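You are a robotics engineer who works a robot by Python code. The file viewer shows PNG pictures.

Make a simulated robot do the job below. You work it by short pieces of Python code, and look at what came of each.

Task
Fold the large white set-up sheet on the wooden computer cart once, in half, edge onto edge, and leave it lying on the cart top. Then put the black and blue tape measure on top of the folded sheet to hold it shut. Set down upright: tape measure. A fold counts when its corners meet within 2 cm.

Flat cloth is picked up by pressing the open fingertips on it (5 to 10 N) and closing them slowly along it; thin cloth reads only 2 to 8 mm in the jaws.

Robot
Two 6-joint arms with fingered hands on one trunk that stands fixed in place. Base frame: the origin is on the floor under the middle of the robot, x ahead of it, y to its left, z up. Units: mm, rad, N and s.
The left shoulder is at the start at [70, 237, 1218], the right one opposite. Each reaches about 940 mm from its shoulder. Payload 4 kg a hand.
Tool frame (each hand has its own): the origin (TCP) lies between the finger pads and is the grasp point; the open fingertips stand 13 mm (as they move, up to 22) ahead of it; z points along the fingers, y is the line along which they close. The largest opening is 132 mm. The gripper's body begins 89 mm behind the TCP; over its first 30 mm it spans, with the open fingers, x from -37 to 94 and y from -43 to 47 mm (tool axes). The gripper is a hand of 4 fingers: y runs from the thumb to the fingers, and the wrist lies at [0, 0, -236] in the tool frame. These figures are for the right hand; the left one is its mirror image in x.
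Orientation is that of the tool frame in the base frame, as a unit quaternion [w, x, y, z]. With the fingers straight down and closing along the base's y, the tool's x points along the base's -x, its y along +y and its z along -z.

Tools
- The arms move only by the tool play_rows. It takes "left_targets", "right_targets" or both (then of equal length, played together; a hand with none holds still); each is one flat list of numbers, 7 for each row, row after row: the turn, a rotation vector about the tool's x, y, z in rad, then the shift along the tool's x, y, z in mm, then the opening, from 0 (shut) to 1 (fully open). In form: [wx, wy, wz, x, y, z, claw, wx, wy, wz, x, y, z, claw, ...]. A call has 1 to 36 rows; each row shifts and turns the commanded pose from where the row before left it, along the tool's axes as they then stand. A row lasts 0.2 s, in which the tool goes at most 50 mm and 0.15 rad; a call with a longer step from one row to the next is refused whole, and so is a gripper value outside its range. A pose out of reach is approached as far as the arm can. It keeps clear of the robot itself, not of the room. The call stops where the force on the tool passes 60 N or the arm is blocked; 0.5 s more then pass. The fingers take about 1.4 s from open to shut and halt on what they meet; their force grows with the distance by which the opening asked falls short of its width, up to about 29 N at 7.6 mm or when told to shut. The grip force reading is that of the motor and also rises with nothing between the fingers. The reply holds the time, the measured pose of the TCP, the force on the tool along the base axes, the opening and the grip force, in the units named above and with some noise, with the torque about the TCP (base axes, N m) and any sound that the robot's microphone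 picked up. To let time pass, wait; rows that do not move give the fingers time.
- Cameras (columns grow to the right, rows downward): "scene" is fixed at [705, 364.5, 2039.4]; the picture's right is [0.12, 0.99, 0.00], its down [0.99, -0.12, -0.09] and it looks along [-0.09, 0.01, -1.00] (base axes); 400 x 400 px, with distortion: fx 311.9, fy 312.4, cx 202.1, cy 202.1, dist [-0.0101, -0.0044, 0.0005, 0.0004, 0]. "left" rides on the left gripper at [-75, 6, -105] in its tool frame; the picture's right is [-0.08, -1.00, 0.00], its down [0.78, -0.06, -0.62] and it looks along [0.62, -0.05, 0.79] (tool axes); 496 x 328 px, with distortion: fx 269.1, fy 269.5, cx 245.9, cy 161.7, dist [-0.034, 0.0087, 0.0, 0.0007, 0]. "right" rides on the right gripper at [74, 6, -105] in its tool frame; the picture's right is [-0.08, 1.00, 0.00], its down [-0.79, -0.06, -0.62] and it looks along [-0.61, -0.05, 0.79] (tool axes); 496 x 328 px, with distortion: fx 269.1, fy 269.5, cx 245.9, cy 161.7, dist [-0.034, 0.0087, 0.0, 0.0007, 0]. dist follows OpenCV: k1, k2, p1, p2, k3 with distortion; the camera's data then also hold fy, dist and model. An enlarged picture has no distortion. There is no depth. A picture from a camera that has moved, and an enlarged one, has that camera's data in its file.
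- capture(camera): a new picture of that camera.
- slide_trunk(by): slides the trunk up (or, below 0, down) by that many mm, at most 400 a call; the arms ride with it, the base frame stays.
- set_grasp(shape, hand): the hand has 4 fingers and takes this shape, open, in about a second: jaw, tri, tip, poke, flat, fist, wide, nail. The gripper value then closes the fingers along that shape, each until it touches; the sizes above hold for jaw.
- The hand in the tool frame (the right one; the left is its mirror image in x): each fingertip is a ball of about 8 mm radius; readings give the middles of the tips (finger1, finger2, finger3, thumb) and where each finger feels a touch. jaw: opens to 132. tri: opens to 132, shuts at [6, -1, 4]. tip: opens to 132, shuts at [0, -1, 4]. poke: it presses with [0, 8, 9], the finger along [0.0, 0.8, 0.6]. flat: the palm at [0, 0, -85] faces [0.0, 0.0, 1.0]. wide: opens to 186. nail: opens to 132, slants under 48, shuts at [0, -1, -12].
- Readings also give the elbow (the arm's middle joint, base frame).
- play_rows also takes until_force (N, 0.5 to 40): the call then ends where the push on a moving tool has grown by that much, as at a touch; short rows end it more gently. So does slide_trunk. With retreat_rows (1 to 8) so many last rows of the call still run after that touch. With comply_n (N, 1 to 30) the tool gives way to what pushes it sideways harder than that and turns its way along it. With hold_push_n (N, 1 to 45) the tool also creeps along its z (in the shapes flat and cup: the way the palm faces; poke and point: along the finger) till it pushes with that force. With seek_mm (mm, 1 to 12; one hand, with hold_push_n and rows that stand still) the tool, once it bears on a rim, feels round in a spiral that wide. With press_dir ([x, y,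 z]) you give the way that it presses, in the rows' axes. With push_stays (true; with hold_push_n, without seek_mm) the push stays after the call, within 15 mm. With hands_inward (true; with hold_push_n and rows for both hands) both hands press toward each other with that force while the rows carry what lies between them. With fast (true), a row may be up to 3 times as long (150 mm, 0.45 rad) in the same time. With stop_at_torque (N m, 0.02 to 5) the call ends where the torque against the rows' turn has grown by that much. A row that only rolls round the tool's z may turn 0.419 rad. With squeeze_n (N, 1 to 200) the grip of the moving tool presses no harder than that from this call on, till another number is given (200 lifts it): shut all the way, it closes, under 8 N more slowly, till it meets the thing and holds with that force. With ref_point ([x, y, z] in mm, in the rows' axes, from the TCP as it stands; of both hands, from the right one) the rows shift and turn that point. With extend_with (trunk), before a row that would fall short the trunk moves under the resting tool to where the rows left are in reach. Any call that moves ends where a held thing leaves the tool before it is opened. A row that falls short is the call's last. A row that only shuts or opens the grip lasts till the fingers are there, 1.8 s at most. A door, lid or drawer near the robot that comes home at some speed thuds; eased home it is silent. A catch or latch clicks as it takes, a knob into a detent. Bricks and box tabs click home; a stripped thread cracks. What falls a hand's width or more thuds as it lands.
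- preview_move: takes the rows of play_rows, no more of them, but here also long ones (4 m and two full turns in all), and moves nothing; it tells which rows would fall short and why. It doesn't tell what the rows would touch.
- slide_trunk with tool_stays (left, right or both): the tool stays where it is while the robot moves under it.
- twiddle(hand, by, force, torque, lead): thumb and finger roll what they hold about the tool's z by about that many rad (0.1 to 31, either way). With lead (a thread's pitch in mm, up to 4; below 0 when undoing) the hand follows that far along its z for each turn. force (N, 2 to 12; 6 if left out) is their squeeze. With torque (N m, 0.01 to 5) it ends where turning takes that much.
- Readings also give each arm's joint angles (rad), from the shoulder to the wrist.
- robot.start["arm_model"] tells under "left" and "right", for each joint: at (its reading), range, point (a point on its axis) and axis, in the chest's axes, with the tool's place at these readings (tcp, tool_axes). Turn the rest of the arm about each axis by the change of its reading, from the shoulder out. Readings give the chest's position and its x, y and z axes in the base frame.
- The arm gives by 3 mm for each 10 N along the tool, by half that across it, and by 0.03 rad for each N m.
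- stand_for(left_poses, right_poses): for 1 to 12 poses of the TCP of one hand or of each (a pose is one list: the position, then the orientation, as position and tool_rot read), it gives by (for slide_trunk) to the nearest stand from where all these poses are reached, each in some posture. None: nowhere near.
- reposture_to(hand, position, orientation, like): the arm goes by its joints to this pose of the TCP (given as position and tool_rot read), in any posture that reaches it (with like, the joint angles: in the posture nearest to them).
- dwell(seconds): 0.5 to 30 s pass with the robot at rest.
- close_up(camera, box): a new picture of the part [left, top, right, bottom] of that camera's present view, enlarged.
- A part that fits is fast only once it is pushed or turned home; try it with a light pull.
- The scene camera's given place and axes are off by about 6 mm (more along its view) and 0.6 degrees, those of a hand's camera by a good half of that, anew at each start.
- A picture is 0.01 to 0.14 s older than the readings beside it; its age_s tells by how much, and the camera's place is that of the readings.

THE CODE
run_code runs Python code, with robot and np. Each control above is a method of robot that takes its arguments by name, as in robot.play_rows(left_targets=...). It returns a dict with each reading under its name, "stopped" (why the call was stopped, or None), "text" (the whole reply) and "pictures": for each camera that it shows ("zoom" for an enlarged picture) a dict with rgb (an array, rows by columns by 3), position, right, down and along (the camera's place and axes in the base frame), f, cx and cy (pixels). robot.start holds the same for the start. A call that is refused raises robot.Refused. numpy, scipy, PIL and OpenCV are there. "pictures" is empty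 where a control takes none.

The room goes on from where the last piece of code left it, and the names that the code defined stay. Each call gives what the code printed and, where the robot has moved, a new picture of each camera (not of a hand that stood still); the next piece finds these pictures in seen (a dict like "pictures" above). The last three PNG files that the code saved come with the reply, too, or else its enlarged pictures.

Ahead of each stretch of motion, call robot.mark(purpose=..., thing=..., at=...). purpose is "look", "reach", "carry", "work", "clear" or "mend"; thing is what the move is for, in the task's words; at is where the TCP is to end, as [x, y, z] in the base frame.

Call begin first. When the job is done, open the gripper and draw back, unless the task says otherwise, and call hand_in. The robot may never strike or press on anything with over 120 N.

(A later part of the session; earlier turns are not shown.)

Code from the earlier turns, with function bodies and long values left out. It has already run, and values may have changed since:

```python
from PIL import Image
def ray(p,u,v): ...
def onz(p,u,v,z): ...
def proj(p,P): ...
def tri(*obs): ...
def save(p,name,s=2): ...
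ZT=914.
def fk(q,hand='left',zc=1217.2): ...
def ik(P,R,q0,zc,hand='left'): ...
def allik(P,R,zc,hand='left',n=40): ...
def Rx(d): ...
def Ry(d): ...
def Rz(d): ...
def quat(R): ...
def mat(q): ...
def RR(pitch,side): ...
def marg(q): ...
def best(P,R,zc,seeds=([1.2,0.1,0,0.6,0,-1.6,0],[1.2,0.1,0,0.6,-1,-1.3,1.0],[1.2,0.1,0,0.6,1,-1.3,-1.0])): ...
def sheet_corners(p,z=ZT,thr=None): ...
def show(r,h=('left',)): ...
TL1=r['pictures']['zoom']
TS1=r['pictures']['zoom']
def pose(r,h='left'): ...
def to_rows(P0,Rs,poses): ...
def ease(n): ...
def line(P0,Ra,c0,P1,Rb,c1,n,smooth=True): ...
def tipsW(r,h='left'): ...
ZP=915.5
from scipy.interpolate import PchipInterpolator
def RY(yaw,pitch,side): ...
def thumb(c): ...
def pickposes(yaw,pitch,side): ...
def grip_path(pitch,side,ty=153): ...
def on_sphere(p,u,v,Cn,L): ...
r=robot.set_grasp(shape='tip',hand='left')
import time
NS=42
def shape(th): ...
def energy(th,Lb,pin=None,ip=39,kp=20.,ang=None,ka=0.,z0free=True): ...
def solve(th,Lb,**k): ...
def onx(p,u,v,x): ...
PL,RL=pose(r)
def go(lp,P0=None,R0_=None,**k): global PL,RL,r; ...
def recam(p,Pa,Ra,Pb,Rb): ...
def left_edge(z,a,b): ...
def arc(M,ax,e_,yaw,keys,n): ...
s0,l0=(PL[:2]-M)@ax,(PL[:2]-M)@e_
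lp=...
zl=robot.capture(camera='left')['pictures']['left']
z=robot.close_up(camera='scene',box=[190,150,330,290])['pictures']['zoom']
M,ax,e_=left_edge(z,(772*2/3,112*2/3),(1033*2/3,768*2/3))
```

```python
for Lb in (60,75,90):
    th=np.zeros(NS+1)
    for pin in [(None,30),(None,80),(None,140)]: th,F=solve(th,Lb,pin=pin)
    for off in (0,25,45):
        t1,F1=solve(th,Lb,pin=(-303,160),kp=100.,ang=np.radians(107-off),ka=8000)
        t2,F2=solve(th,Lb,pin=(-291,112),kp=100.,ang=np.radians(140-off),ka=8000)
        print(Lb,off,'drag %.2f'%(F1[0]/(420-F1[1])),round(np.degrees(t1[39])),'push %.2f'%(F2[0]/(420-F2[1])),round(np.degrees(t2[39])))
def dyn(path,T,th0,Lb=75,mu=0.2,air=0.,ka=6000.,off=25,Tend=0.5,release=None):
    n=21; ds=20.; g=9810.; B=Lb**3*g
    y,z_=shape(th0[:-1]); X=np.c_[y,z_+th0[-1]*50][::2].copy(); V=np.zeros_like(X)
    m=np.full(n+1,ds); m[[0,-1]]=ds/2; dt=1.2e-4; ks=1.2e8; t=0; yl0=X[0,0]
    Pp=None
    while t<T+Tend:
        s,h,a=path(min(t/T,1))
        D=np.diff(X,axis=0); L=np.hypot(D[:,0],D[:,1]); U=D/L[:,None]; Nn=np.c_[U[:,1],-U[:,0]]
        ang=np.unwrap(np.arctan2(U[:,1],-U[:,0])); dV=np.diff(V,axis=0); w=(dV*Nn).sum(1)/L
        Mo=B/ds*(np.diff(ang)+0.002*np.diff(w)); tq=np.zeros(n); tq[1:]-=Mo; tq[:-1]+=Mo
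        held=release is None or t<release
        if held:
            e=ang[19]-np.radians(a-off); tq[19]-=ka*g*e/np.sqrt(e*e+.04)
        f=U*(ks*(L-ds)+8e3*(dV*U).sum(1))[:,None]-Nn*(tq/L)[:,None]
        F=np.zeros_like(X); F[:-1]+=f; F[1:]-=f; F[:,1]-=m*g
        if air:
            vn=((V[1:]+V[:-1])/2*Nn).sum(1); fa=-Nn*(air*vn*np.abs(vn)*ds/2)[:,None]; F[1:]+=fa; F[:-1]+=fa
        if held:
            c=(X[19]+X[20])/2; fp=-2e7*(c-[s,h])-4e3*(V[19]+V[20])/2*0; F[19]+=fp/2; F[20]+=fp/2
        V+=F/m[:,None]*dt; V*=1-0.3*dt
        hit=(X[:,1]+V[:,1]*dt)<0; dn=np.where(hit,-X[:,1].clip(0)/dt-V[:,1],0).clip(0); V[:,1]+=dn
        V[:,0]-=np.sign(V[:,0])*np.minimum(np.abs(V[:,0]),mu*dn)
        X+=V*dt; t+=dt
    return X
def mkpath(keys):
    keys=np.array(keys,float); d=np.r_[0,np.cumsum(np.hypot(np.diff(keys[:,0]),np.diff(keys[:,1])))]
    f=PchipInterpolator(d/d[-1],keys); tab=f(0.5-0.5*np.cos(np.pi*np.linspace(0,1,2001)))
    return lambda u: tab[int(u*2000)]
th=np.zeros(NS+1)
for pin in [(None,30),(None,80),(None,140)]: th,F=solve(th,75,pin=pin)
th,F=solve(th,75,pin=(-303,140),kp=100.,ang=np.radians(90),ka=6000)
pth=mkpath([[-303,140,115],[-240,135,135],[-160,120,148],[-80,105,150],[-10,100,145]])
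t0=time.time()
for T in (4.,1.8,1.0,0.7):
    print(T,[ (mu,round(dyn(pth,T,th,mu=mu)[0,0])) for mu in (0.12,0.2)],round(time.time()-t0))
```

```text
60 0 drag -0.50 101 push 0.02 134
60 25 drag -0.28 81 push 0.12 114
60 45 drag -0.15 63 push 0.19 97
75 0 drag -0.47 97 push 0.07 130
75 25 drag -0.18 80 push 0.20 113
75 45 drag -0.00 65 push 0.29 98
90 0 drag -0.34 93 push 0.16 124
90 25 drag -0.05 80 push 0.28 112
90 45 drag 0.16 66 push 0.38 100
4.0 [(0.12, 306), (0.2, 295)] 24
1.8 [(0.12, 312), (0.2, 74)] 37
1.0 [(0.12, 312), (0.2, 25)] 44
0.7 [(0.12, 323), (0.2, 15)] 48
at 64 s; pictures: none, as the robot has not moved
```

```python
for Lb,off in [(75,25),(62,42),(88,12)]:
    th=np.zeros(NS+1)
    for pin in [(None,30),(None,80),(None,140)]: th,F=solve(th,Lb,pin=pin)
    t2,F2=solve(th,Lb,pin=(-291,112),kp=100.,ang=np.radians(140-off),ka=8000); mu=F2[0]/(420-F2[1]); print('Lb',Lb,'off',off,'mu %.2f'%mu)
    for pitch,h in [(-50,85),(-60,92),(-70,100),(-80,105),(-90,108),(-100,108)]:
        t3=t2.copy(); out=[]
        for s in (-310,-280,-250,-220,-190,-160,-120,-80,-40,0):
            t3,F=solve(t3,Lb,pin=(s,h-3),kp=100.,ang=np.radians(90-pitch-off),ka=8000); out.append('%5.2f'%(F[0]/(420-F[1])/mu))
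        print('  ',pitch,h,' '.join(out))
for zc in (1338.9,1240,1180):
  for y_ in (200,260,320,380,440):
    o=[]
    for pitch in (-60,-70,-80,-90):
        q,e=best([745-(y_-200)*0.17,y_,ZP+105],RY(10,pitch,16),zc,seeds=([0.9,0.5,0,0.8,1.4,-1.6,1.4],)); o.append('%d: e%.0f j4 %.2f j6 %.2f el %d'%(pitch,e,q[3],q[5],fk(q,zc=zc)[2][3][2]))
    print(zc,y_,' | '.join(o))
```

```text
Lb 75 off 25 mu 0.20
   -50 85  1.41  1.29  0.98  0.74  0.57  0.48  0.40  0.36  0.33  0.31
   -60 92  0.96  1.19  1.01  0.81  0.67  0.56  0.48  0.44  0.42  0.40
   -70 100  0.37  0.96  0.97  0.85  0.73  0.66  0.58  0.54  0.52  0.50
   -80 105 -0.06  0.68  0.86  0.83  0.76  0.69  0.63  0.60  0.59  0.58
   -90 108 -0.30  0.41  0.70  0.76  0.73  0.70  0.67  0.65  0.64  0.64
   -100 108 -0.36  0.24  0.55  0.66  0.68  0.68  0.67  0.67  0.68  0.68
Lb 62 off 42 mu 0.19
   -50 85  1.39  1.20  0.91  0.69  0.55  0.44  0.36  0.31  0.26  0.20
   -60 92  1.05  1.15  0.96  0.77  0.63  0.55  0.47  0.41  0.36  0.31
   -70 100  0.55  1.00  0.95  0.82  0.72  0.62  0.55  0.50  0.46  0.42
   -80 105  0.06  0.80  0.89  0.82  0.74  0.68  0.62  0.57  0.54  0.50
   -90 108 -0.40  0.58  0.80  0.80  0.76  0.71  0.67  0.63  0.60  0.57
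   -100 108 -0.72  0.38  0.69  0.75  0.74  0.71  0.69  0.66  0.64  0.61
Lb 88 off 12 mu 0.20
   -50 85  1.43  1.37  1.04  0.74  0.56  0.44  0.38  0.35  0.35  0.36
   -60 92  1.06  1.19  1.03  0.83  0.64  0.54  0.46  0.43  0.42  0.43
   -70 100  0.77  0.94  0.95  0.84  0.73  0.62  0.55  0.52  0.52  0.52
   -80 105  0.59  0.75  0.80  0.78  0.72  0.66  0.61  0.58  0.58  0.59
   -90 108  0.47  0.65  0.65  0.68  0.67  0.64  0.62  0.62  0.63  0.65
   -100 108  0.46  0.62  0.55  0.56  0.58  0.59  0.60  0.62  0.65  0.69
1338.9 200 -60: e0 j4 1.10 j6 -1.37 el 1089 | -70: e0 j4 1.01 j6 -1.32 el 1088 | -80: e0 j4 0.88 j6 -1.30 el 1089 | -90: e0 j4 0.71 j6 -1.33 el 1096
1338.9 260 -60: e0 j4 1.05 j6 -1.40 el 1099 | -70: e0 j4 0.94 j6 -1.37 el 1100 | -80: e0 j4 0.80 j6 -1.37 el 1103 | -90: e0 j4 0.60 j6 -1.43 el 1114
1338.9 320 -60: e0 j4 0.96 j6 -1.44 el 1116 | -70: e0 j4 0.82 j6 -1.43 el 1119 | -80: e0 j4 0.64 j6 -1.47 el 1127 | -90: e0 j4 0.26 j6 -1.57 el 1163
1338.9 380 -60: e0 j4 0.81 j6 -1.50 el 1139 | -70: e0 j4 0.62 j6 -1.52 el 1149 | -80: e1 j4 0.18 j6 -1.60 el 1196 | -90: e12 j4 0.18 j6 -1.61 el 1180
1338.9 440 -60: e0 j4 0.53 j6 -1.57 el 1179 | -70: e5 j4 0.18 j6 -1.60 el 1217 | -80: e17 j4 0.18 j6 -1.62 el 1201 | -90: e28 j4 0.18 j6 -1.63 el 1185
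1240 200 -60: e0 j4 1.25 j6 -1.48 el 1013 | -70: e0 j4 1.20 j6 -1.39 el 1005 | -80: e0 j4 1.13 j6 -1.32 el 998 | -90: e0 j4 1.05 j6 -1.28 el 993
1240 260 -60: e0 j4 1.20 j6 -1.50 el 1023 | -70: e0 j4 1.14 j6 -1.42 el 1017 | -80: e0 j4 1.07 j6 -1.37 el 1011 | -90: e0 j4 0.98 j6 -1.35 el 1006
1240 320 -60: e0 j4 1.12 j6 -1.53 el 1038 | -70: e0 j4 1.05 j6 -1.47 el 1034 | -80: e0 j4 0.96 j6 -1.45 el 1029 | -90: e0 j4 0.85 j6 -1.44 el 1026
1240 380 -60: e0 j4 1.00 j6 -1.58 el 1059 | -70: e0 j4 0.90 j6 -1.55 el 1057 | -80: e0 j4 0.78 j6 -1.54 el 1056 | -90: e0 j4 0.64 j6 -1.57 el 1057
1240 440 -60: e0 j4 0.80 j6 -1.65 el 1088 | -70: e0 j4 0.65 j6 -1.65 el 1092 | -80: e0 j4 0.45 j6 -1.68 el 1105 | -90: e4 j4 0.18 j6 -1.73 el 1128
1180 200 -60: e0 j4 1.29 j6 -1.55 el 975 | -70: e0 j4 1.26 j6 -1.43 el 963 | -80: e0 j4 1.22 j6 -1.34 el 952 | -90: e0 j4 1.16 j6 -1.27 el 943
1180 260 -60: e0 j4 1.25 j6 -1.56 el 985 | -70: e0 j4 1.21 j6 -1.47 el 975 | -80: e0 j4 1.16 j6 -1.39 el 965 | -90: e0 j4 1.10 j6 -1.33 el 956
1180 320 -60: e0 j4 1.17 j6 -1.59 el 1000 | -70: e0 j4 1.12 j6 -1.51 el 991 | -80: e0 j4 1.06 j6 -1.45 el 983 | -90: e0 j4 0.99 j6 -1.42 el 974
1180 380 -60: e0 j4 1.05 j6 -1.64 el 1020 | -70: e0 j4 0.98 j6 -1.58 el 1013 | -80: e0 j4 0.90 j6 -1.54 el 1007 | -90: e0 j4 0.82 j6 -1.53 el 1000
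1180 440 -60: e0 j4 0.86 j6 -1.70 el 1047 | -70: e0 j4 0.76 j6 -1.67 el 1045 | -80: e0 j4 0.65 j6 -1.67 el 1044 | -90: e0 j4 0.51 j6 -1.69 el 1045
at 64 s; pictures: none, as the robot has not moved
```

```python
KEYS=[[-335,122,130],[-308,120,153],[-278,116,171],[-240,113,180],[-180,112,180],[-120,108,170],[-60,101,156],[-10,96,146]]
for Lb,off in [(75,25),(62,42)]:
    th=np.zeros(NS+1)
    for pin in [(None,30),(None,80),(None,120)]: th,F=solve(th,Lb,pin=pin)
    t3=th.copy()
    for s,h,a in KEYS:
        t3,F=solve(t3,Lb,pin=(s,h-3),kp=100.,ang=np.radians(a-off),ka=8000); y,zz_=shape(t3[:-1]); zz_=zz_+t3[-1]*50
        R=RY(0,90-a,16); tip=R@[22,88,0]; ty,tz=s+tip[1],h+tip[2]
        print(Lb,s,'ratio %.2f'%(F[0]/(420-F[1])),'ang',round(np.degrees(t3[39])),'idle gap',round(np.hypot(y-ty,zz_-tz).min()-8),'to table',round(tz-8))
th=np.zeros(NS+1)
for pin in [(None,30),(None,80),(None,120)]: th,F=solve(th,75,pin=pin)
th,F=solve(th,75,pin=(-335,120),kp=100.,ang=np.radians(105),ka=8000)
print([ (mu,round(dyn(mkpath(KEYS),2.6,th,mu=mu,ka=8000)[0,0])) for mu in (0.15,0.2)])
```

```text
75 -335 ratio -0.55 ang 91 idle gap 20 to table 53
75 -308 ratio -0.05 ang 116 idle gap 10 to table 31
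75 -278 ratio 0.09 ang 137 idle gap 7 to table 20
75 -240 ratio 0.15 ang 151 idle gap 14 to table 17
75 -180 ratio 0.15 ang 157 idle gap 17 to table 16
75 -120 ratio 0.13 ang 152 idle gap 12 to table 12
75 -60 ratio 0.11 ang 143 idle gap 10 to table 10
75 -10 ratio 0.08 ang 136 idle gap 31 to table 12
62 -335 ratio -0.40 ang 84 idle gap 20 to table 53
62 -308 ratio 0.00 ang 107 idle gap 11 to table 31
62 -278 ratio 0.12 ang 127 idle gap 9 to table 20
62 -240 ratio 0.16 ang 138 idle gap 16 to table 17
62 -180 ratio 0.15 ang 141 idle gap 17 to table 16
62 -120 ratio 0.13 ang 134 idle gap 12 to table 12
62 -60 ratio 0.09 ang 121 idle gap 10 to table 10
62 -10 ratio 0.07 ang 111 idle gap 31 to table 12
[(0.15, -15), (0.2, -28)]
at 64 s; pictures: none, as the robot has not moved
```

```python
robot.mark(purpose='mend',thing='set-up sheet',at=[727,135,1040])
lp=line(PL,RL,0,[727,135,1040],RY(6,-36,16),0,16)
go(lp); print(tipsW(r))
zl=robot.capture(camera='left')['pictures']['left']; save(zl,'b.png',2)
z=robot.close_up(camera='scene',box=[100,130,290,320])['pictures']['zoom']; save(z,'a.png',2)
```

```text
t 67.7 stopped None chest [0.8, -0.5, 1338.9]
left P [727.7, 134.4, 1039.7] z [ 0.33 -0.54 -0.78] y [-0.09  0.8  -0.59] F [-0.6, 0.6, -0.3] gap 0.0 grip 3.9
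   q [0.733, 0.051, 0.0, 1.316, 0.618, -1.644, 1.922] tips [[-23.0, 86.4, -1.1], [0.6, 7.3, 7.0], [22.2, 86.9, -0.1], [0.0, -10.1, 4.6]]
[[ 741.3   210.19  994.24]
 [ 728.79  136.31 1029.81]
 [ 699.09  198.13  983.45]
 [ 730.11  123.84 1042.12]]
at 68 s; pictures: scene, left, b.png, a.png
```

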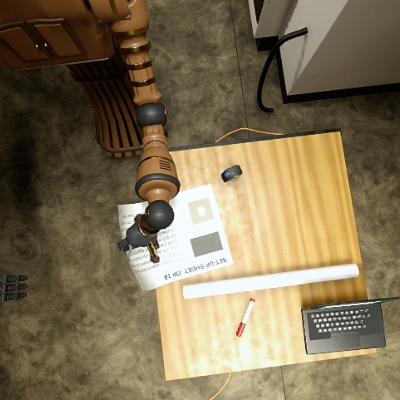

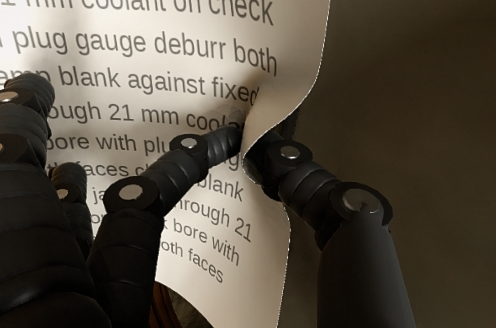

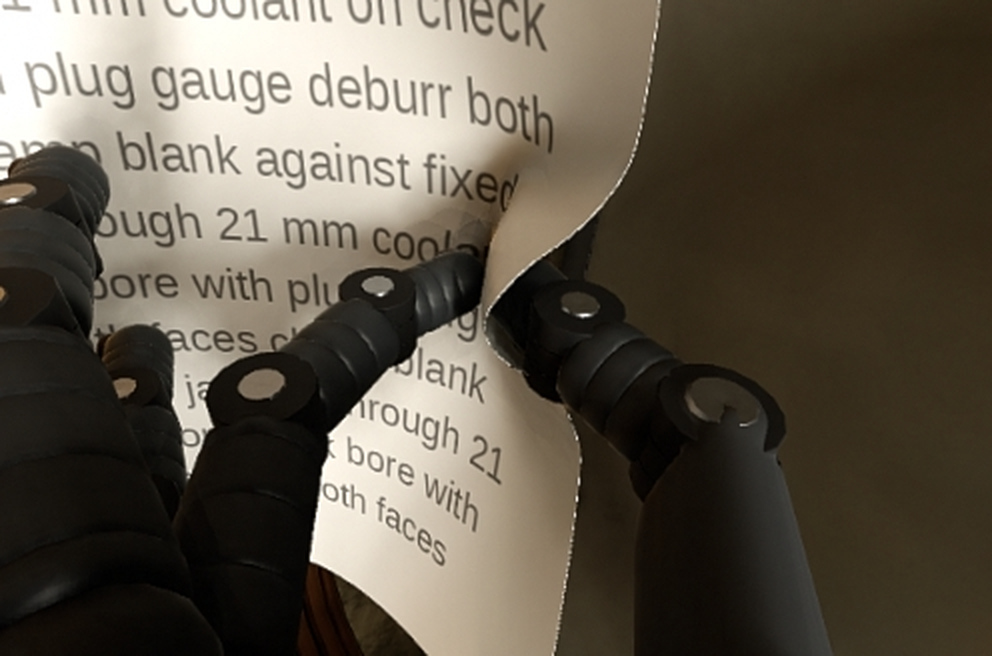

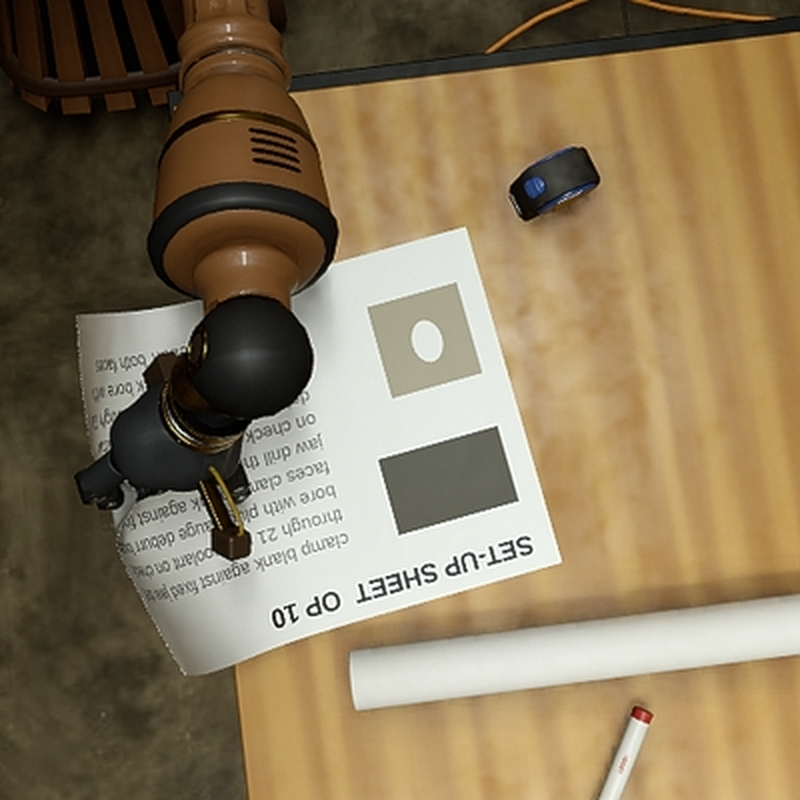

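```python
M,ax,e_=left_edge(z,(466,227),(562,563))
s0,l0=(PL[:2]-M)@ax,(PL[:2]-M)@e_; print('pinch rel',s0,l0,PL[2]-ZP)
yw=np.degrees(np.arctan2(e_[1],e_[0]))
def stroke(keys):
    keys=np.array(keys,float); f=PchipInterpolator(keys[:,0],keys[:,1:]); out=[]
    for i in range(1,int(keys[-1,0])+1):
        s,h,lat,pitch,side,yw_=f(i); xy=M+ax*s+e_*lat
        out.append((np.array([xy[0],xy[1],ZP+h]),RY(yw_,pitch,side),0))
    return out
K=[[0,s0,PL[2]-ZP,l0,-36,16,6],[1,s0+2,123.5,l0,-42,16,6.2],[3,s0+13,121,l0,-58,16,6.8],[5,-285,118,l0*.9,-74,16,7.4],[7,-250,115,l0*.7,-88,16,8],[9,-190,114,l0*.5,-90,16,yw],[11,-120,110,-5,-81,16,yw],[13,-58,104,-5,-68,16,yw],[15,-20,99,-5,-59,16,yw],[16,-14,98,-5,-57,16,yw]]
lp=stroke(K)
rows=np.array(to_rows(PL,RL,lp)).reshape(-1,7); print(np.linalg.norm(rows[:,:3],axis=1),np.linalg.norm(rows[:,3:6],axis=1))
print([round((p+R@[22,88,0])[2]-8-ZP) for p,R,c in lp]); print(lp[-1][0])
print(robot.preview_move(left_targets=to_rows(PL,RL,lp))['text'].split('\n')[0])
```

```text
corners [541.69 415.98] [836.41 460.9 ] len 298.1 mid [689.05 438.44] yaw 8.7
pinch rel -305.6948142723856 -8.195644464176855 124.5
[0.1  0.13 0.15 0.14 0.14 0.15 0.1  0.03 0.01 0.06 0.1  0.11 0.11 0.09
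 0.07 0.03] [ 2.24  5.2   6.08  3.71  4.59 13.68 21.51 27.47 32.56 34.9  35.23 33.46
 28.84 22.91 15.42  6.08]
[52, 43, 35, 29, 24, 20, 19, 18, 18, 16, 14, 13, 12, 12, 12, 13]
[ 686.22  423.85 1013.5 ]
every row is in reach
at 68 s; pictures: scene
```

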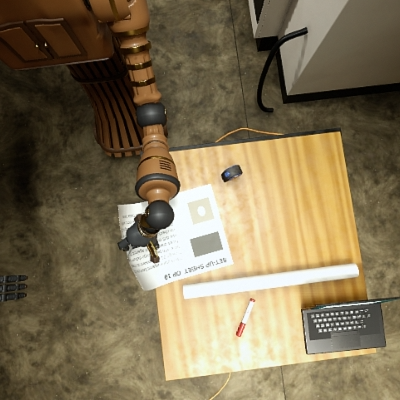

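```python
# tape features seen by left camera (TL1) and scene (TS1), both saved at 2x
for nm,a,b in [('clip top L',(333,430),(520,467)),('clip top R',(457,406),(409,517)),('button',(535,495),(335,440))]:
    print(nm,tri((TL1,a[0]/2,a[1]/2),(TS1,b[0]/2,b[1]/2)))
for h in (60,66,72,78): print(h,onz(TL1,470/2,559/2,ZT+h).round(),onz(TS1,410/2,290/2,ZT+h).round())
TAPE=np.array([[x,y,ZT+h] for x,y,h in [(522,500,72),(505,495,72),(540,505,72),(530,475,62),(515,525,58),(500,520,58),(532,528,58),(513,470,62),(543,480,62)]],float)
def forearm_clear(lp,q,zc=1338.9):
    out=[]
    for P,R,c in lp:
        q,e=ik(P,R,q,zc); pts=fk(q,zc=zc)[2]; W,E=pts[5],pts[3]; u=(E-W)/np.linalg.norm(E-W); m=1e9
        for d,rad in [(0,42),(40,35),(75,55),(95,60),(130,57),(170,50),(220,40),(280,35),(343,45)]:
            m=min(m,np.linalg.norm(TAPE-(W+u*d),axis=1).min()-rad)
        out.append(round(m))
    return out
print(forearm_clear(lp,r['left_joint angles']))
```

```text
clip top L (array([533.5 , 512.53, 976.76]), [2.2, 2.2])
clip top R (array([539.66, 492.36, 976.75]), [2.1, 2.1])
button (array([525.95, 480.65, 984.22]), [2.1, 2.1])
60 [489. 501. 974.] [499. 496. 974.]
66 [500. 498. 980.] [500. 495. 980.]
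72 [510. 495. 986.] [502. 495. 986.]
78 [521. 492. 992.] [503. 494. 992.]
[211, 183, 154, 130, 105, 76, 51, 33, 18, 17, 29, 50, 72, 89, 100, 105]
at 68 s; pictures: none, as the robot has not moved
```

```python
K=[[0,s0,PL[2]-ZP,l0,-36,16,6],[1,s0+1,123.5,l0,-41,16,6.2],[4,s0+10,121,l0,-63,16,6.8],[6,-282,118,l0*.9,-78,16,7.4],[8,-243,115,l0*.7,-88,16,8],[10,-175,114,-5,-84,16,yw],[12,-100,108,-5,-75,16,yw],[14,-40,102,-5,-63,16,yw],[15,-21,99,-5,-59,16,yw],[16,-14,98,-5,-57,16,yw]]
lp=stroke(K)
rows=np.array(to_rows(PL,RL,lp)).reshape(-1,7); print(np.linalg.norm(rows[:,:3],axis=1).max(),np.linalg.norm(rows[:,3:6],axis=1).max())
cl=forearm_clear(lp,r['left_joint angles']); print(cl)
if min(cl)>=25 and np.linalg.norm(rows[:,:3],axis=1).max()<0.149:
    robot.mark(purpose='work',thing='set-up sheet',at=[float(round(a)) for a in lp[-1][0]])
    go(lp); print(tipsW(r))
    zl=robot.capture(camera='left')['pictures']['left']; save(zl,'b.png',2)
    z=robot.close_up(camera='scene',box=[120,140,290,310])['pictures']['zoom']; save(z,'a.png',3)
```

```text
0.13719181525783 38.162397671394075
[215, 193, 167, 142, 118, 93, 69, 47, 33, 30, 32, 46, 68, 88, 100, 105]
t 71.7 stopped None chest [1.0, -0.5, 1338.9]
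left P [685.9, 423.0, 1011.1] z [ 0.39 -0.76 -0.52] y [-0.09  0.53 -0.84] F [-0.4, 0.1, -0.1] gap 0.0 grip 4.2
   q [0.742, 0.628, 0.0, 0.777, 1.471, -1.562, 1.47] tips [[-23.0, 86.4, -1.1], [0.6, 7.3, 7.0], [22.2, 86.9, -0.1], [0.0, -10.1, 4.6]]
[[ 698.98  478.41  942.15]
 [ 687.44  421.34 1001.22]
 [ 657.89  461.01  934.85]
 [ 688.58  414.13 1017.21]]
at 72 s; pictures: scene, left, b.png, a.png
```

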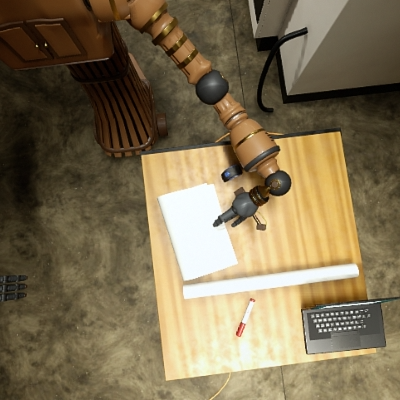

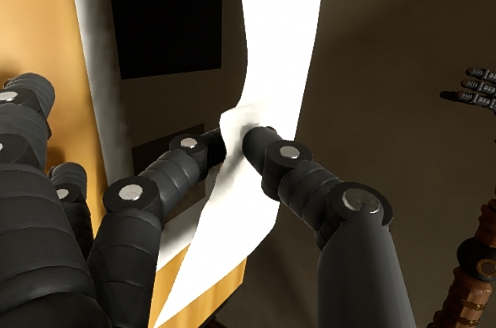

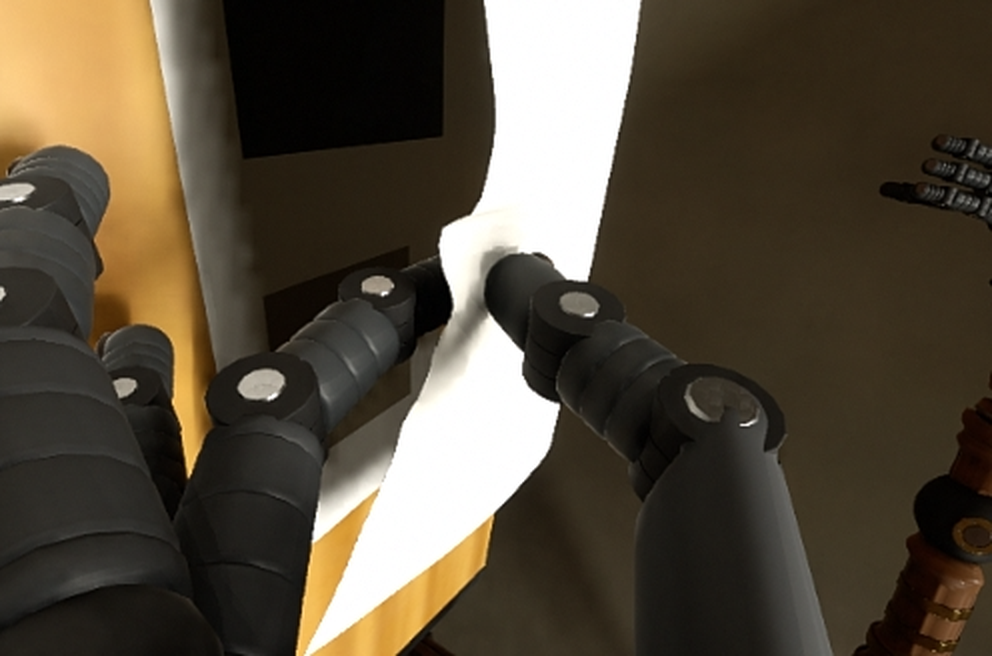

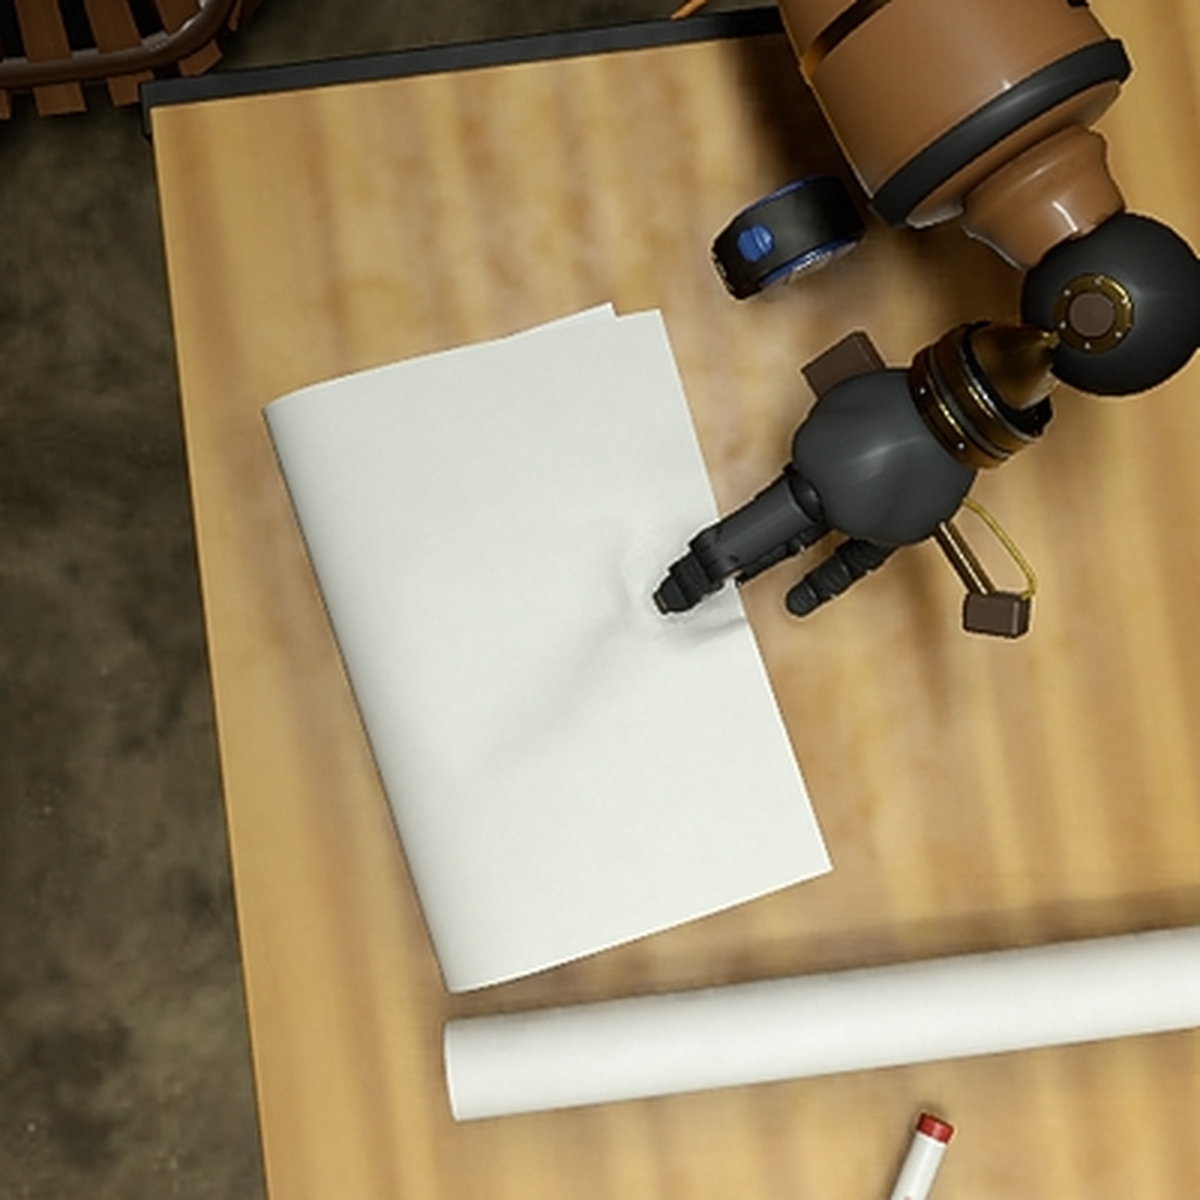

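```python
BN=onz(z,610/3,302/3,ZP); print('bottom near corner',BN)
print('bottom edge by left cam',[onz(zl,u/2,v/2,ZP).round(1) for u,v in [(150,0),(215,370),(315,545),(375,492)]])
print('top near corner',tri((z,660/3,310/3),(zl,303/2,657/2)))
for h in (60,80,100,120): print(h,'near',onz(z,660/3,310/3,ZP+h).round(),'far',onz(z,832/3,868/3,ZP+h).round(),'loop near',onz(z,262/3,410/3,ZP+h/2).round(),'loop far',onz(z,450/3,990/3,ZP+h/2).round())
print('near side',onz(z,505/3,338/3,ZP))
zc=robot.close_up(camera='scene',box=[150,170,250,290])['pictures']['zoom']; save(zc,'a.png',3)
im=zl['rgb'].astype(float); Image.fromarray((255*(im/255)**0.5).astype(np.uint8)).resize((992,656),Image.LANCZOS).save('b.png')
```

```text
bottom near corner [535.93 401.25 915.5 ]
bottom edge by left cam [array([743.3, 453.2, 915.5]), array([638.4, 431.5, 915.5]), array([539.2, 379.2, 915.5]), array([549.2, 339.8, 915.5])]
top near corner (array([548.35, 425.88, 962.29]), [2.6, 2.6])
60 near [552. 423. 976.] far [829. 471. 976.] loop near [573. 221. 946.] loop far [868. 281. 946.]
80 near [555. 422. 996.] far [826. 469. 996.] loop near [575. 222. 956.] loop far [866. 282. 956.]
100 near [ 558.  421. 1016.] far [ 824.  467. 1016.] loop near [576. 223. 966.] loop far [865. 282. 966.]
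120 near [ 560.  420. 1036.] far [ 822.  465. 1036.] loop near [577. 225. 976.] loop far [863. 283. 976.]
near side [547.93 345.2  915.5 ]
at 72 s; pictures: a.png, b.png
```

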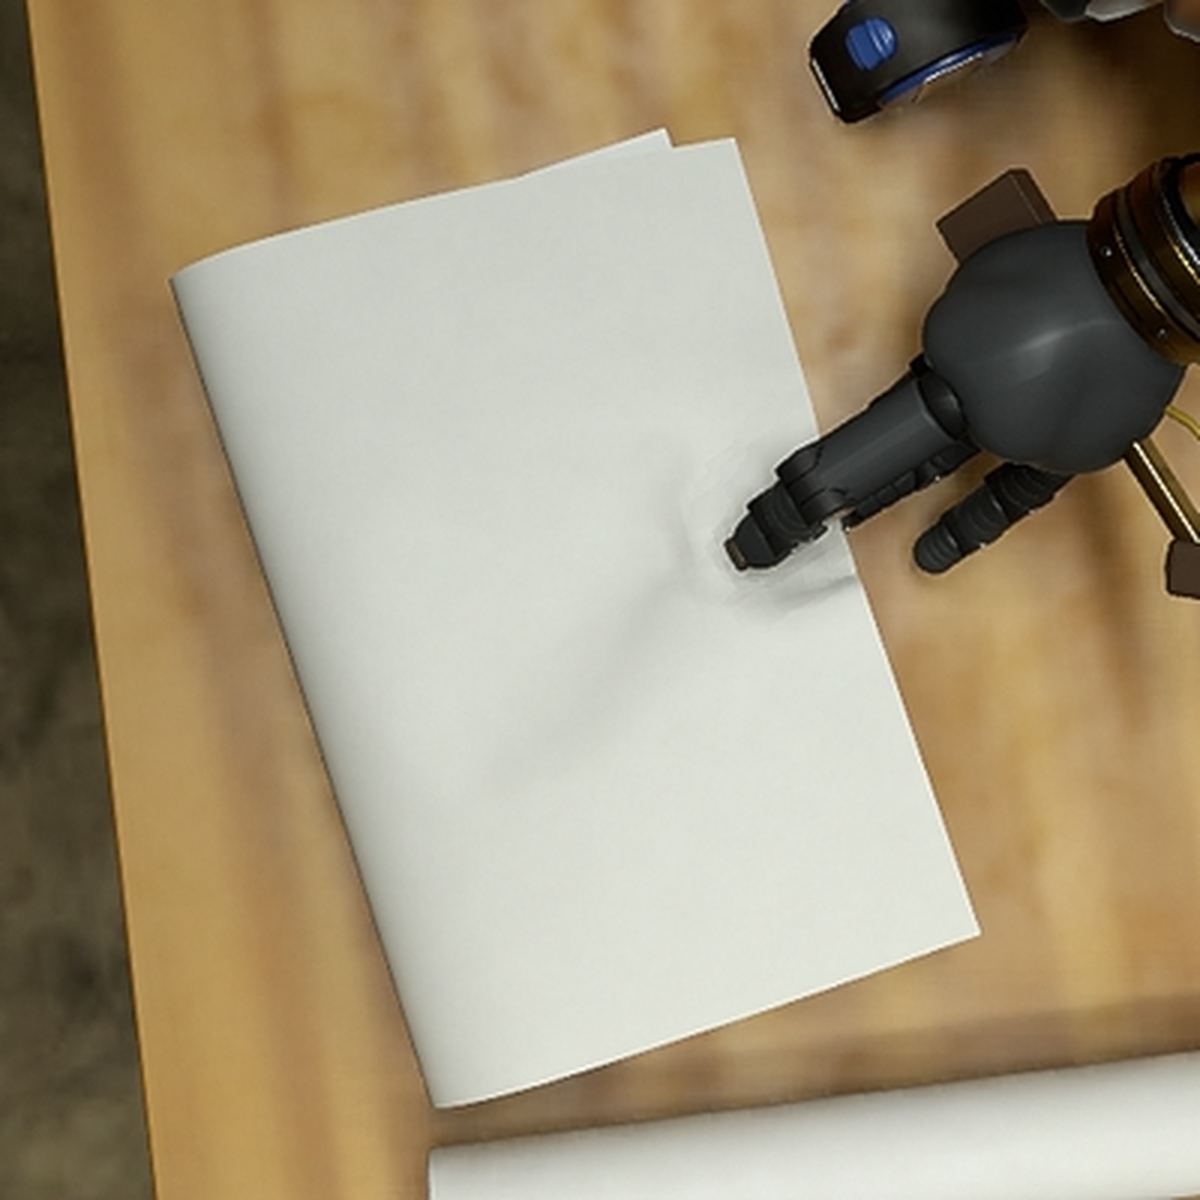

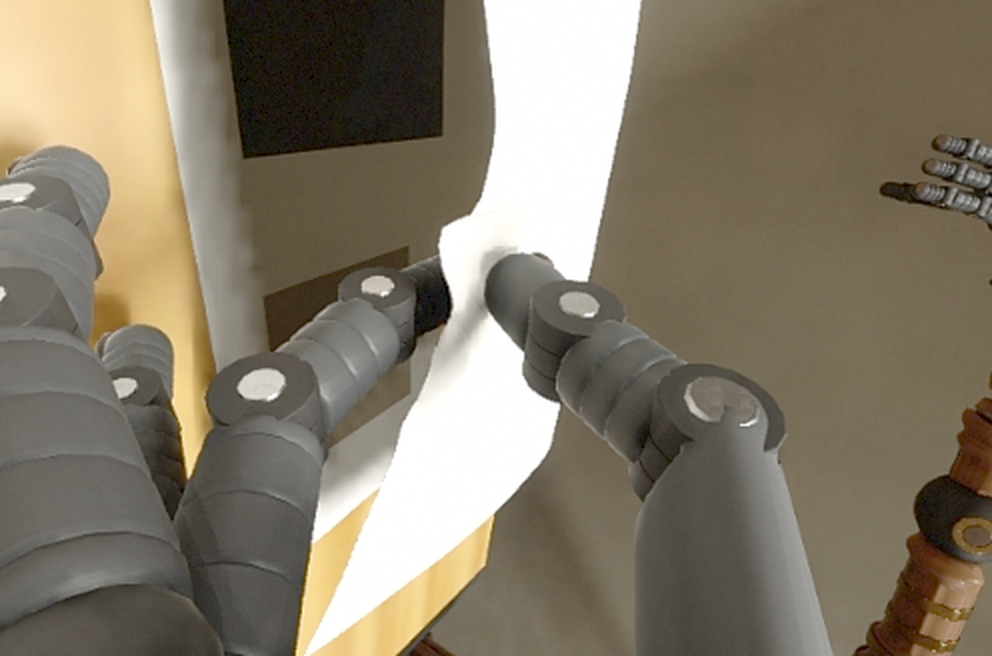

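```python
yw=11.9; e_=np.array([np.cos(np.radians(yw)),np.sin(np.radians(yw))]); ax=np.array([-e_[1],e_[0]]); M=BN[:2]+e_*148.5
def SL(P): return np.array([(P[:2]-M)@ax,(P[:2]-M)@e_,P[2]-ZP])
def W(s,lat,h): xy=M+ax*s+e_*lat; return np.array([xy[0],xy[1],ZP+h])
t0_=SL(PL+RL@thumb(0)); print(t0_)
K=np.array([[0,*t0_,-57,16,8.7,0],[2,-22,1,94,-50,15.5,9.3,0],[5,-31,-3,64,-28,12,11,0],[7,-35,-4,43,-14,10,yw,0],[8,-36.5,-4,34,-9,9,yw,.1],[9,-38,-4,26,-4,8.5,yw,.22],[10,-39,-4,19,0,8,yw,.32],[12,-39,-4,13,3,8,yw,.35]])
f=PchipInterpolator(K[:,0],K[:,1:]); lp=[]
for i in range(1,13):
    s,l,h,p_,sd,y_,c=f(i); R=RY(y_,p_,sd); lp.append((W(s,l,h)-R@thumb(c),R,c))
rows=np.array(to_rows(PL,RL,lp)).reshape(-1,7); print(np.linalg.norm(rows[:,:3],axis=1).max(),[round((p+R@[22,88,0])[2]-8-ZP) for p,R,c in lp])
if np.linalg.norm(rows[:,:3],axis=1).max()<0.149:
    robot.mark(purpose='work',thing='set-up sheet',at=[float(round(a)) for a in lp[-1][0]])
    go(lp); print([SL(t).round() for t in tipsW(r)])
    zl=robot.capture(camera='left')['pictures']['left']; save(zl,'b.png',2)
    z=robot.close_up(camera='scene',box=[140,170,260,290])['pictures']['zoom']; save(z,'a.png',3)
```

```text
[-17.93   3.91 104.08]
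0.14043223659410403 [11, 10, 9, 9, 10, 11, 12, 11, 11, 12, 13, 13]
t 74.9 stopped None chest [0.8, -0.5, 1338.9]
left P [678.7, 423.7, 934.0] z [ 0.11  0.08 -0.99] y [-0.21  0.98  0.05] F [-0.2, 0.3, -0.1] gap 44.7 grip 0.0
   q [0.719, 0.319, 0.0, 1.114, 0.188, -1.724, 1.618] tips [[-22.4, 102.1, -12.0], [0.0, 30.8, 4.9], [22.5, 101.3, -10.5], [-0.4, -30.6, 3.7]]
[array([94., 16., 38.]), array([24., -4., 15.]), array([ 93., -28.,  31.]), array([-38.,  -3.,  13.])]
at 75 s; pictures: scene, left, b.png, a.png
```

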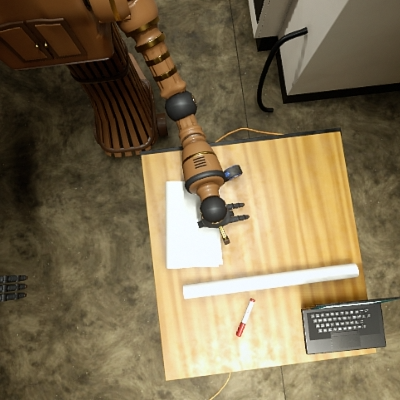

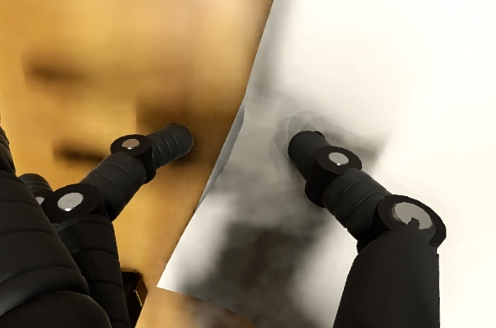

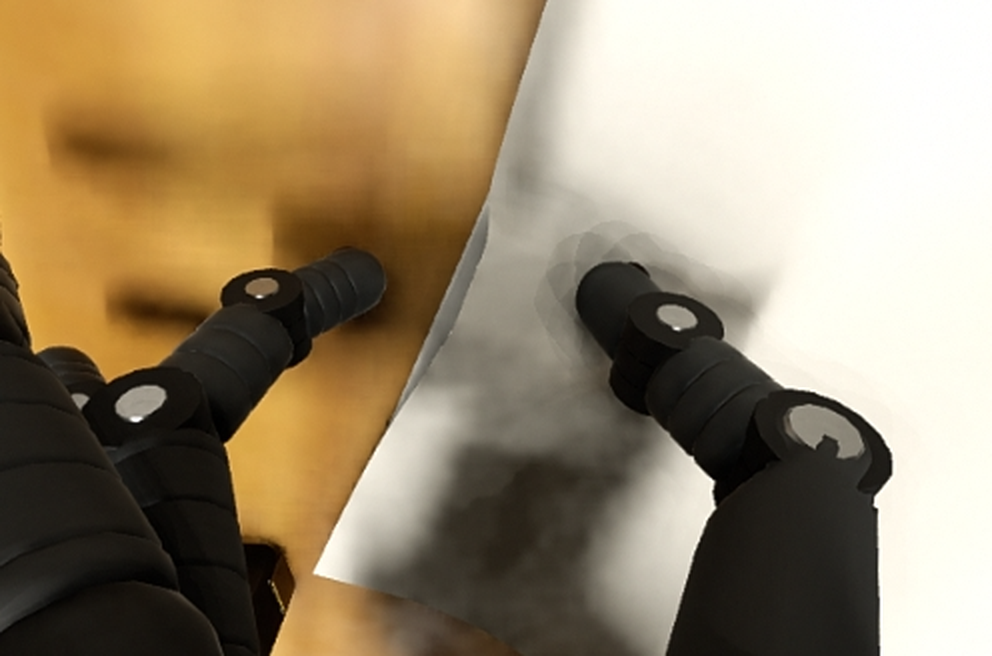

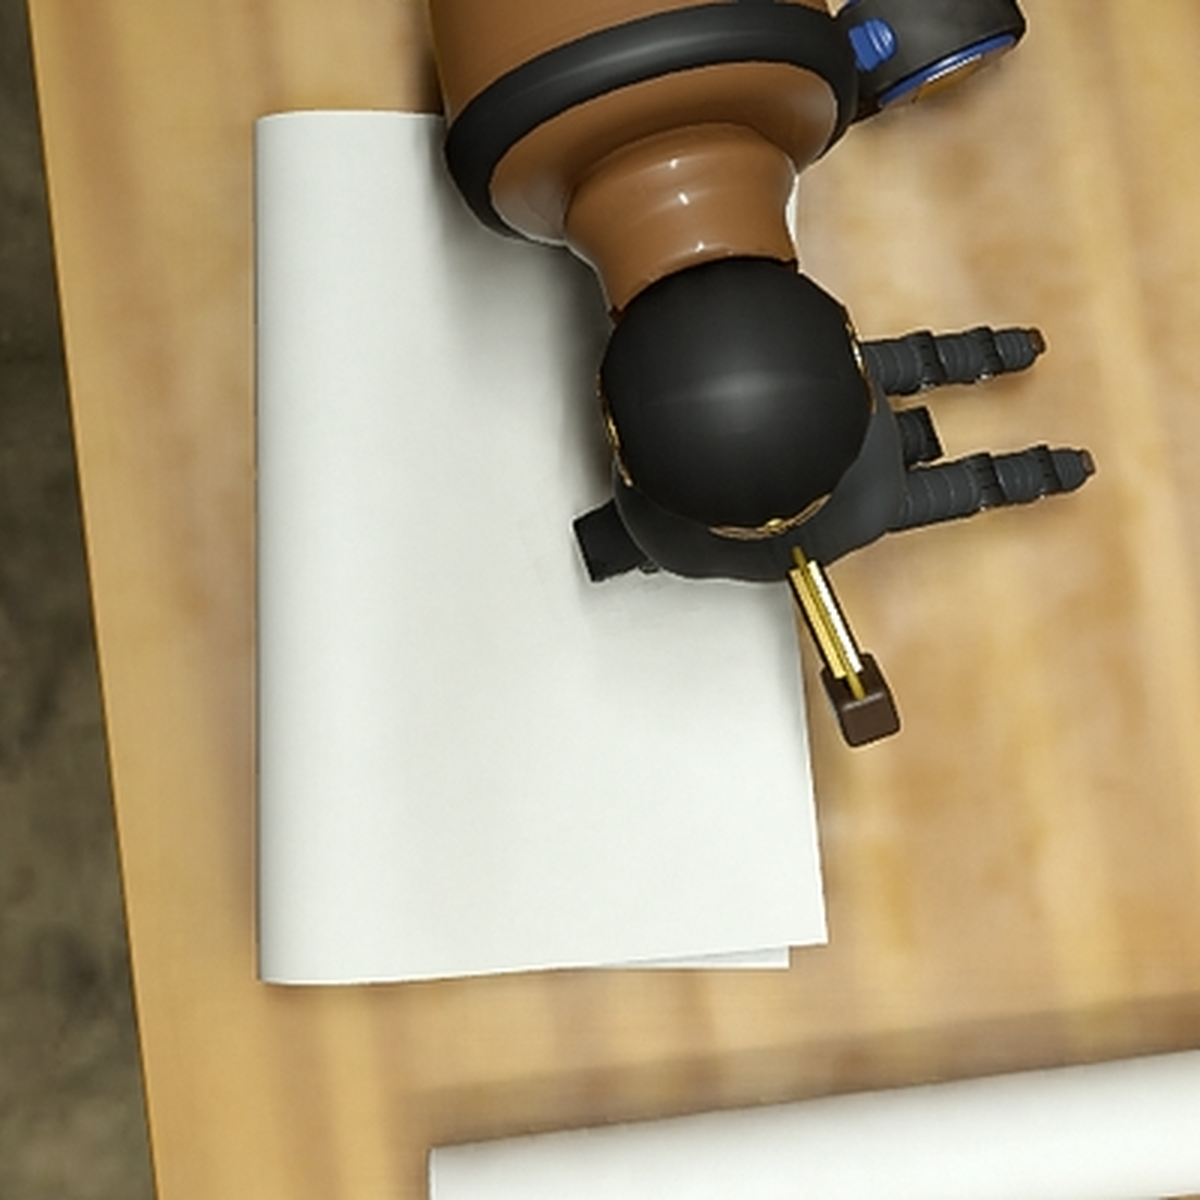

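```python
rr=robot.capture(camera='left'); zl=rr['pictures']['left']; print(rr['text'])
BF=onz(z,789/3,967/3,ZP); B2=onz(z,600/3,966/3,ZP); B3=onz(z,789/3,948/3,ZP); print('bottom far',BF,'side dir',np.degrees(np.arctan2(*(BF-B2)[1::-1])))
print('bottom edge (left cam)',[onz(zl,u/2,v/2,ZP).round(1) for u,v in [(484,208),(440,305),(393,415)]])
for h in (3,15,30): print(h,'top far',onz(z,827/3,943/3,ZP+h).round(),'top edge',onz(z,792/3,590/3,ZP+h).round(),onz(z,797/3,180/3,ZP+h).round(),'| cam near corner',onz(zl,314/2,573/2,ZP+h).round(),'cam edge',onz(zl,547/2,0,ZP+h).round(),onz(zl,487/2,250/2,ZP+h).round())
print('loop',[onz(z,u/3,v/3,ZP+33).round() for u,v in [(256,122),(258,978)]],'loop top near',[onz(z,320/3,111/3,ZP+h).round() for h in (50,70)])
print(tipsW(r))
zc=robot.close_up(camera='left',box=[100,180,330,327])['pictures']['zoom']; save(zc,'b.png',2)
z2=robot.close_up(camera='scene',box=[195,243,231,279])['pictures']['zoom']; save(z2,'a.png',2)
```

```text
taken
bottom far [839.98 408.06 915.5 ] side dir 82.69343899446429
bottom edge (left cam) [array([692.2, 430.8, 915.5]), array([661.8, 434.9, 915.5]), array([618.5, 439.9, 915.5])]
3 top far [833. 422. 918.] top edge [708. 426. 918.] [561. 446. 918.] | cam near corner [531. 454. 918.] cam edge [740. 431. 918.] [683. 427. 918.]
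15 top far [832. 422. 930.] top edge [708. 425. 930.] [563. 446. 930.] | cam near corner [550. 453. 930.] cam edge [739. 431. 930.] [688. 428. 930.]
30 top far [830. 421. 946.] top edge [708. 424. 946.] [564. 445. 946.] | cam near corner [574. 451. 946.] cam edge [739. 432. 946.] [694. 429. 946.]
loop [array([521., 257., 948.]), array([817., 225., 948.])] loop top near [array([523., 281., 966.]), array([526., 283., 986.])]
[[678.01 527.   953.96]
 [672.9  454.17 930.72]
 [634.72 517.42 946.7 ]
 [685.83 394.16 928.82]]
at 75 s; pictures: b.png, a.png
```

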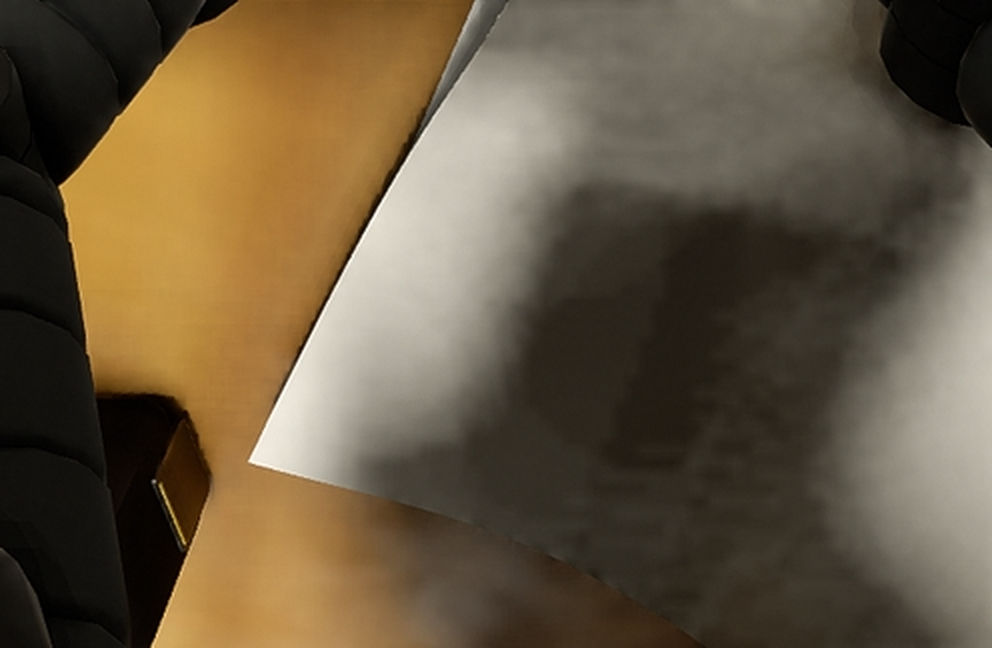

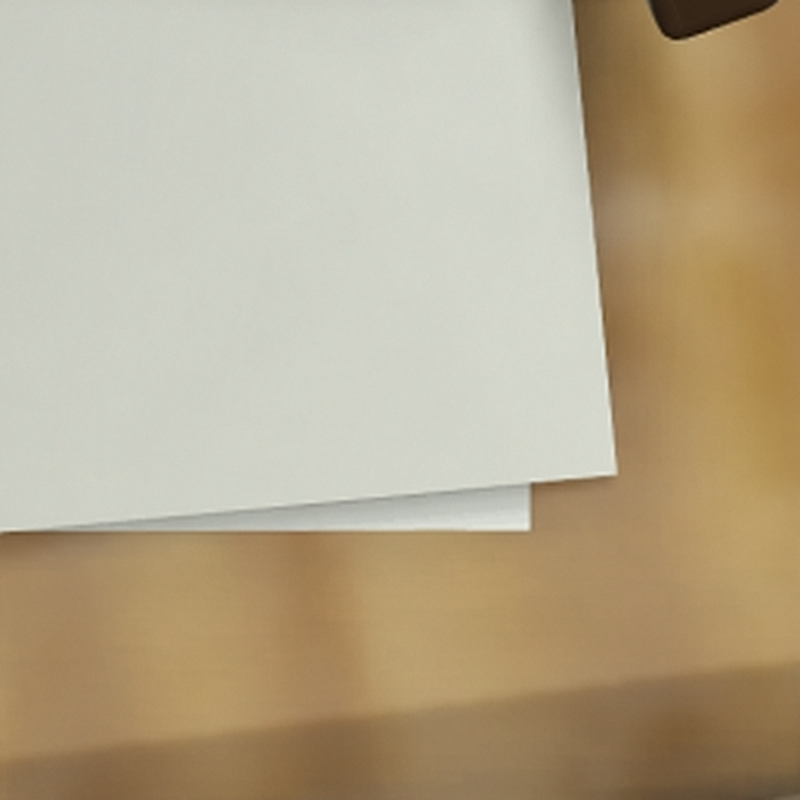

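```python
def frame(BF,yw_):
    global yw,e_,ax,M
    yw=yw_; e_=np.array([np.cos(np.radians(yw)),np.sin(np.radians(yw))]); ax=np.array([-e_[1],e_[0]]); M=np.array(BF[:2])-e_*148.5
frame(BF,-7.2)
t0_=SL(PL+RL@thumb(.35)); print(t0_)
K=np.array([[0,*t0_,3,8,11.9,.35],[2,t0_[0]-1,t0_[1]+1,14.5,10,7,8,.33],[5,t0_[0]-6,t0_[1]+5,14.5,19,4,-3,.17],[8,t0_[0]-8,t0_[1]+6,14.5,16,2,yw,.05]])
f=PchipInterpolator(K[:,0],K[:,1:]); lp=[]
for i in range(1,9):
    s,l,h,p_,sd,y_,c=f(i); R=RY(y_,p_,sd); lp.append((W(s,l,h)-R@thumb(c),R,c))
robot.mark(purpose='work',thing='set-up sheet',at=[float(round(a)) for a in lp[-1][0]])
go(lp); print([SL(t).round(1) for t in tipsW(r)])
zl=robot.capture(camera='left')['pictures']['left']; save(zl,'b.png',2)
z=robot.close_up(camera='scene',box=[140,170,260,290])['pictures']['zoom']; save(z,'a.png',3)
```

```text
[-34.43  -2.99  13.  ]
t 77.3 stopped None chest [0.8, -0.2, 1338.9]
left P [691.4, 392.6, 935.8] z [ 0.06  0.27 -0.96] y [0.13 0.95 0.27] F [-0.3, 0.1, -0.5] gap 11.4 grip 3.3
   q [0.775, 0.169, 0.0, 1.045, -0.141, -1.731, 1.293] tips [[-22.7, 103.7, -11.3], [-0.2, 12.9, 4.7], [22.5, 101.3, -10.5], [-0.1, -14.5, 3.4]]
[array([62.5, 26. , 59.9]), array([-20.3,   3.4,  19.3]), array([ 61. , -19.2,  57.4]), array([-47. ,   3.1,  13.1])]
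at 78 s; pictures: scene, left, b.png, a.png
```

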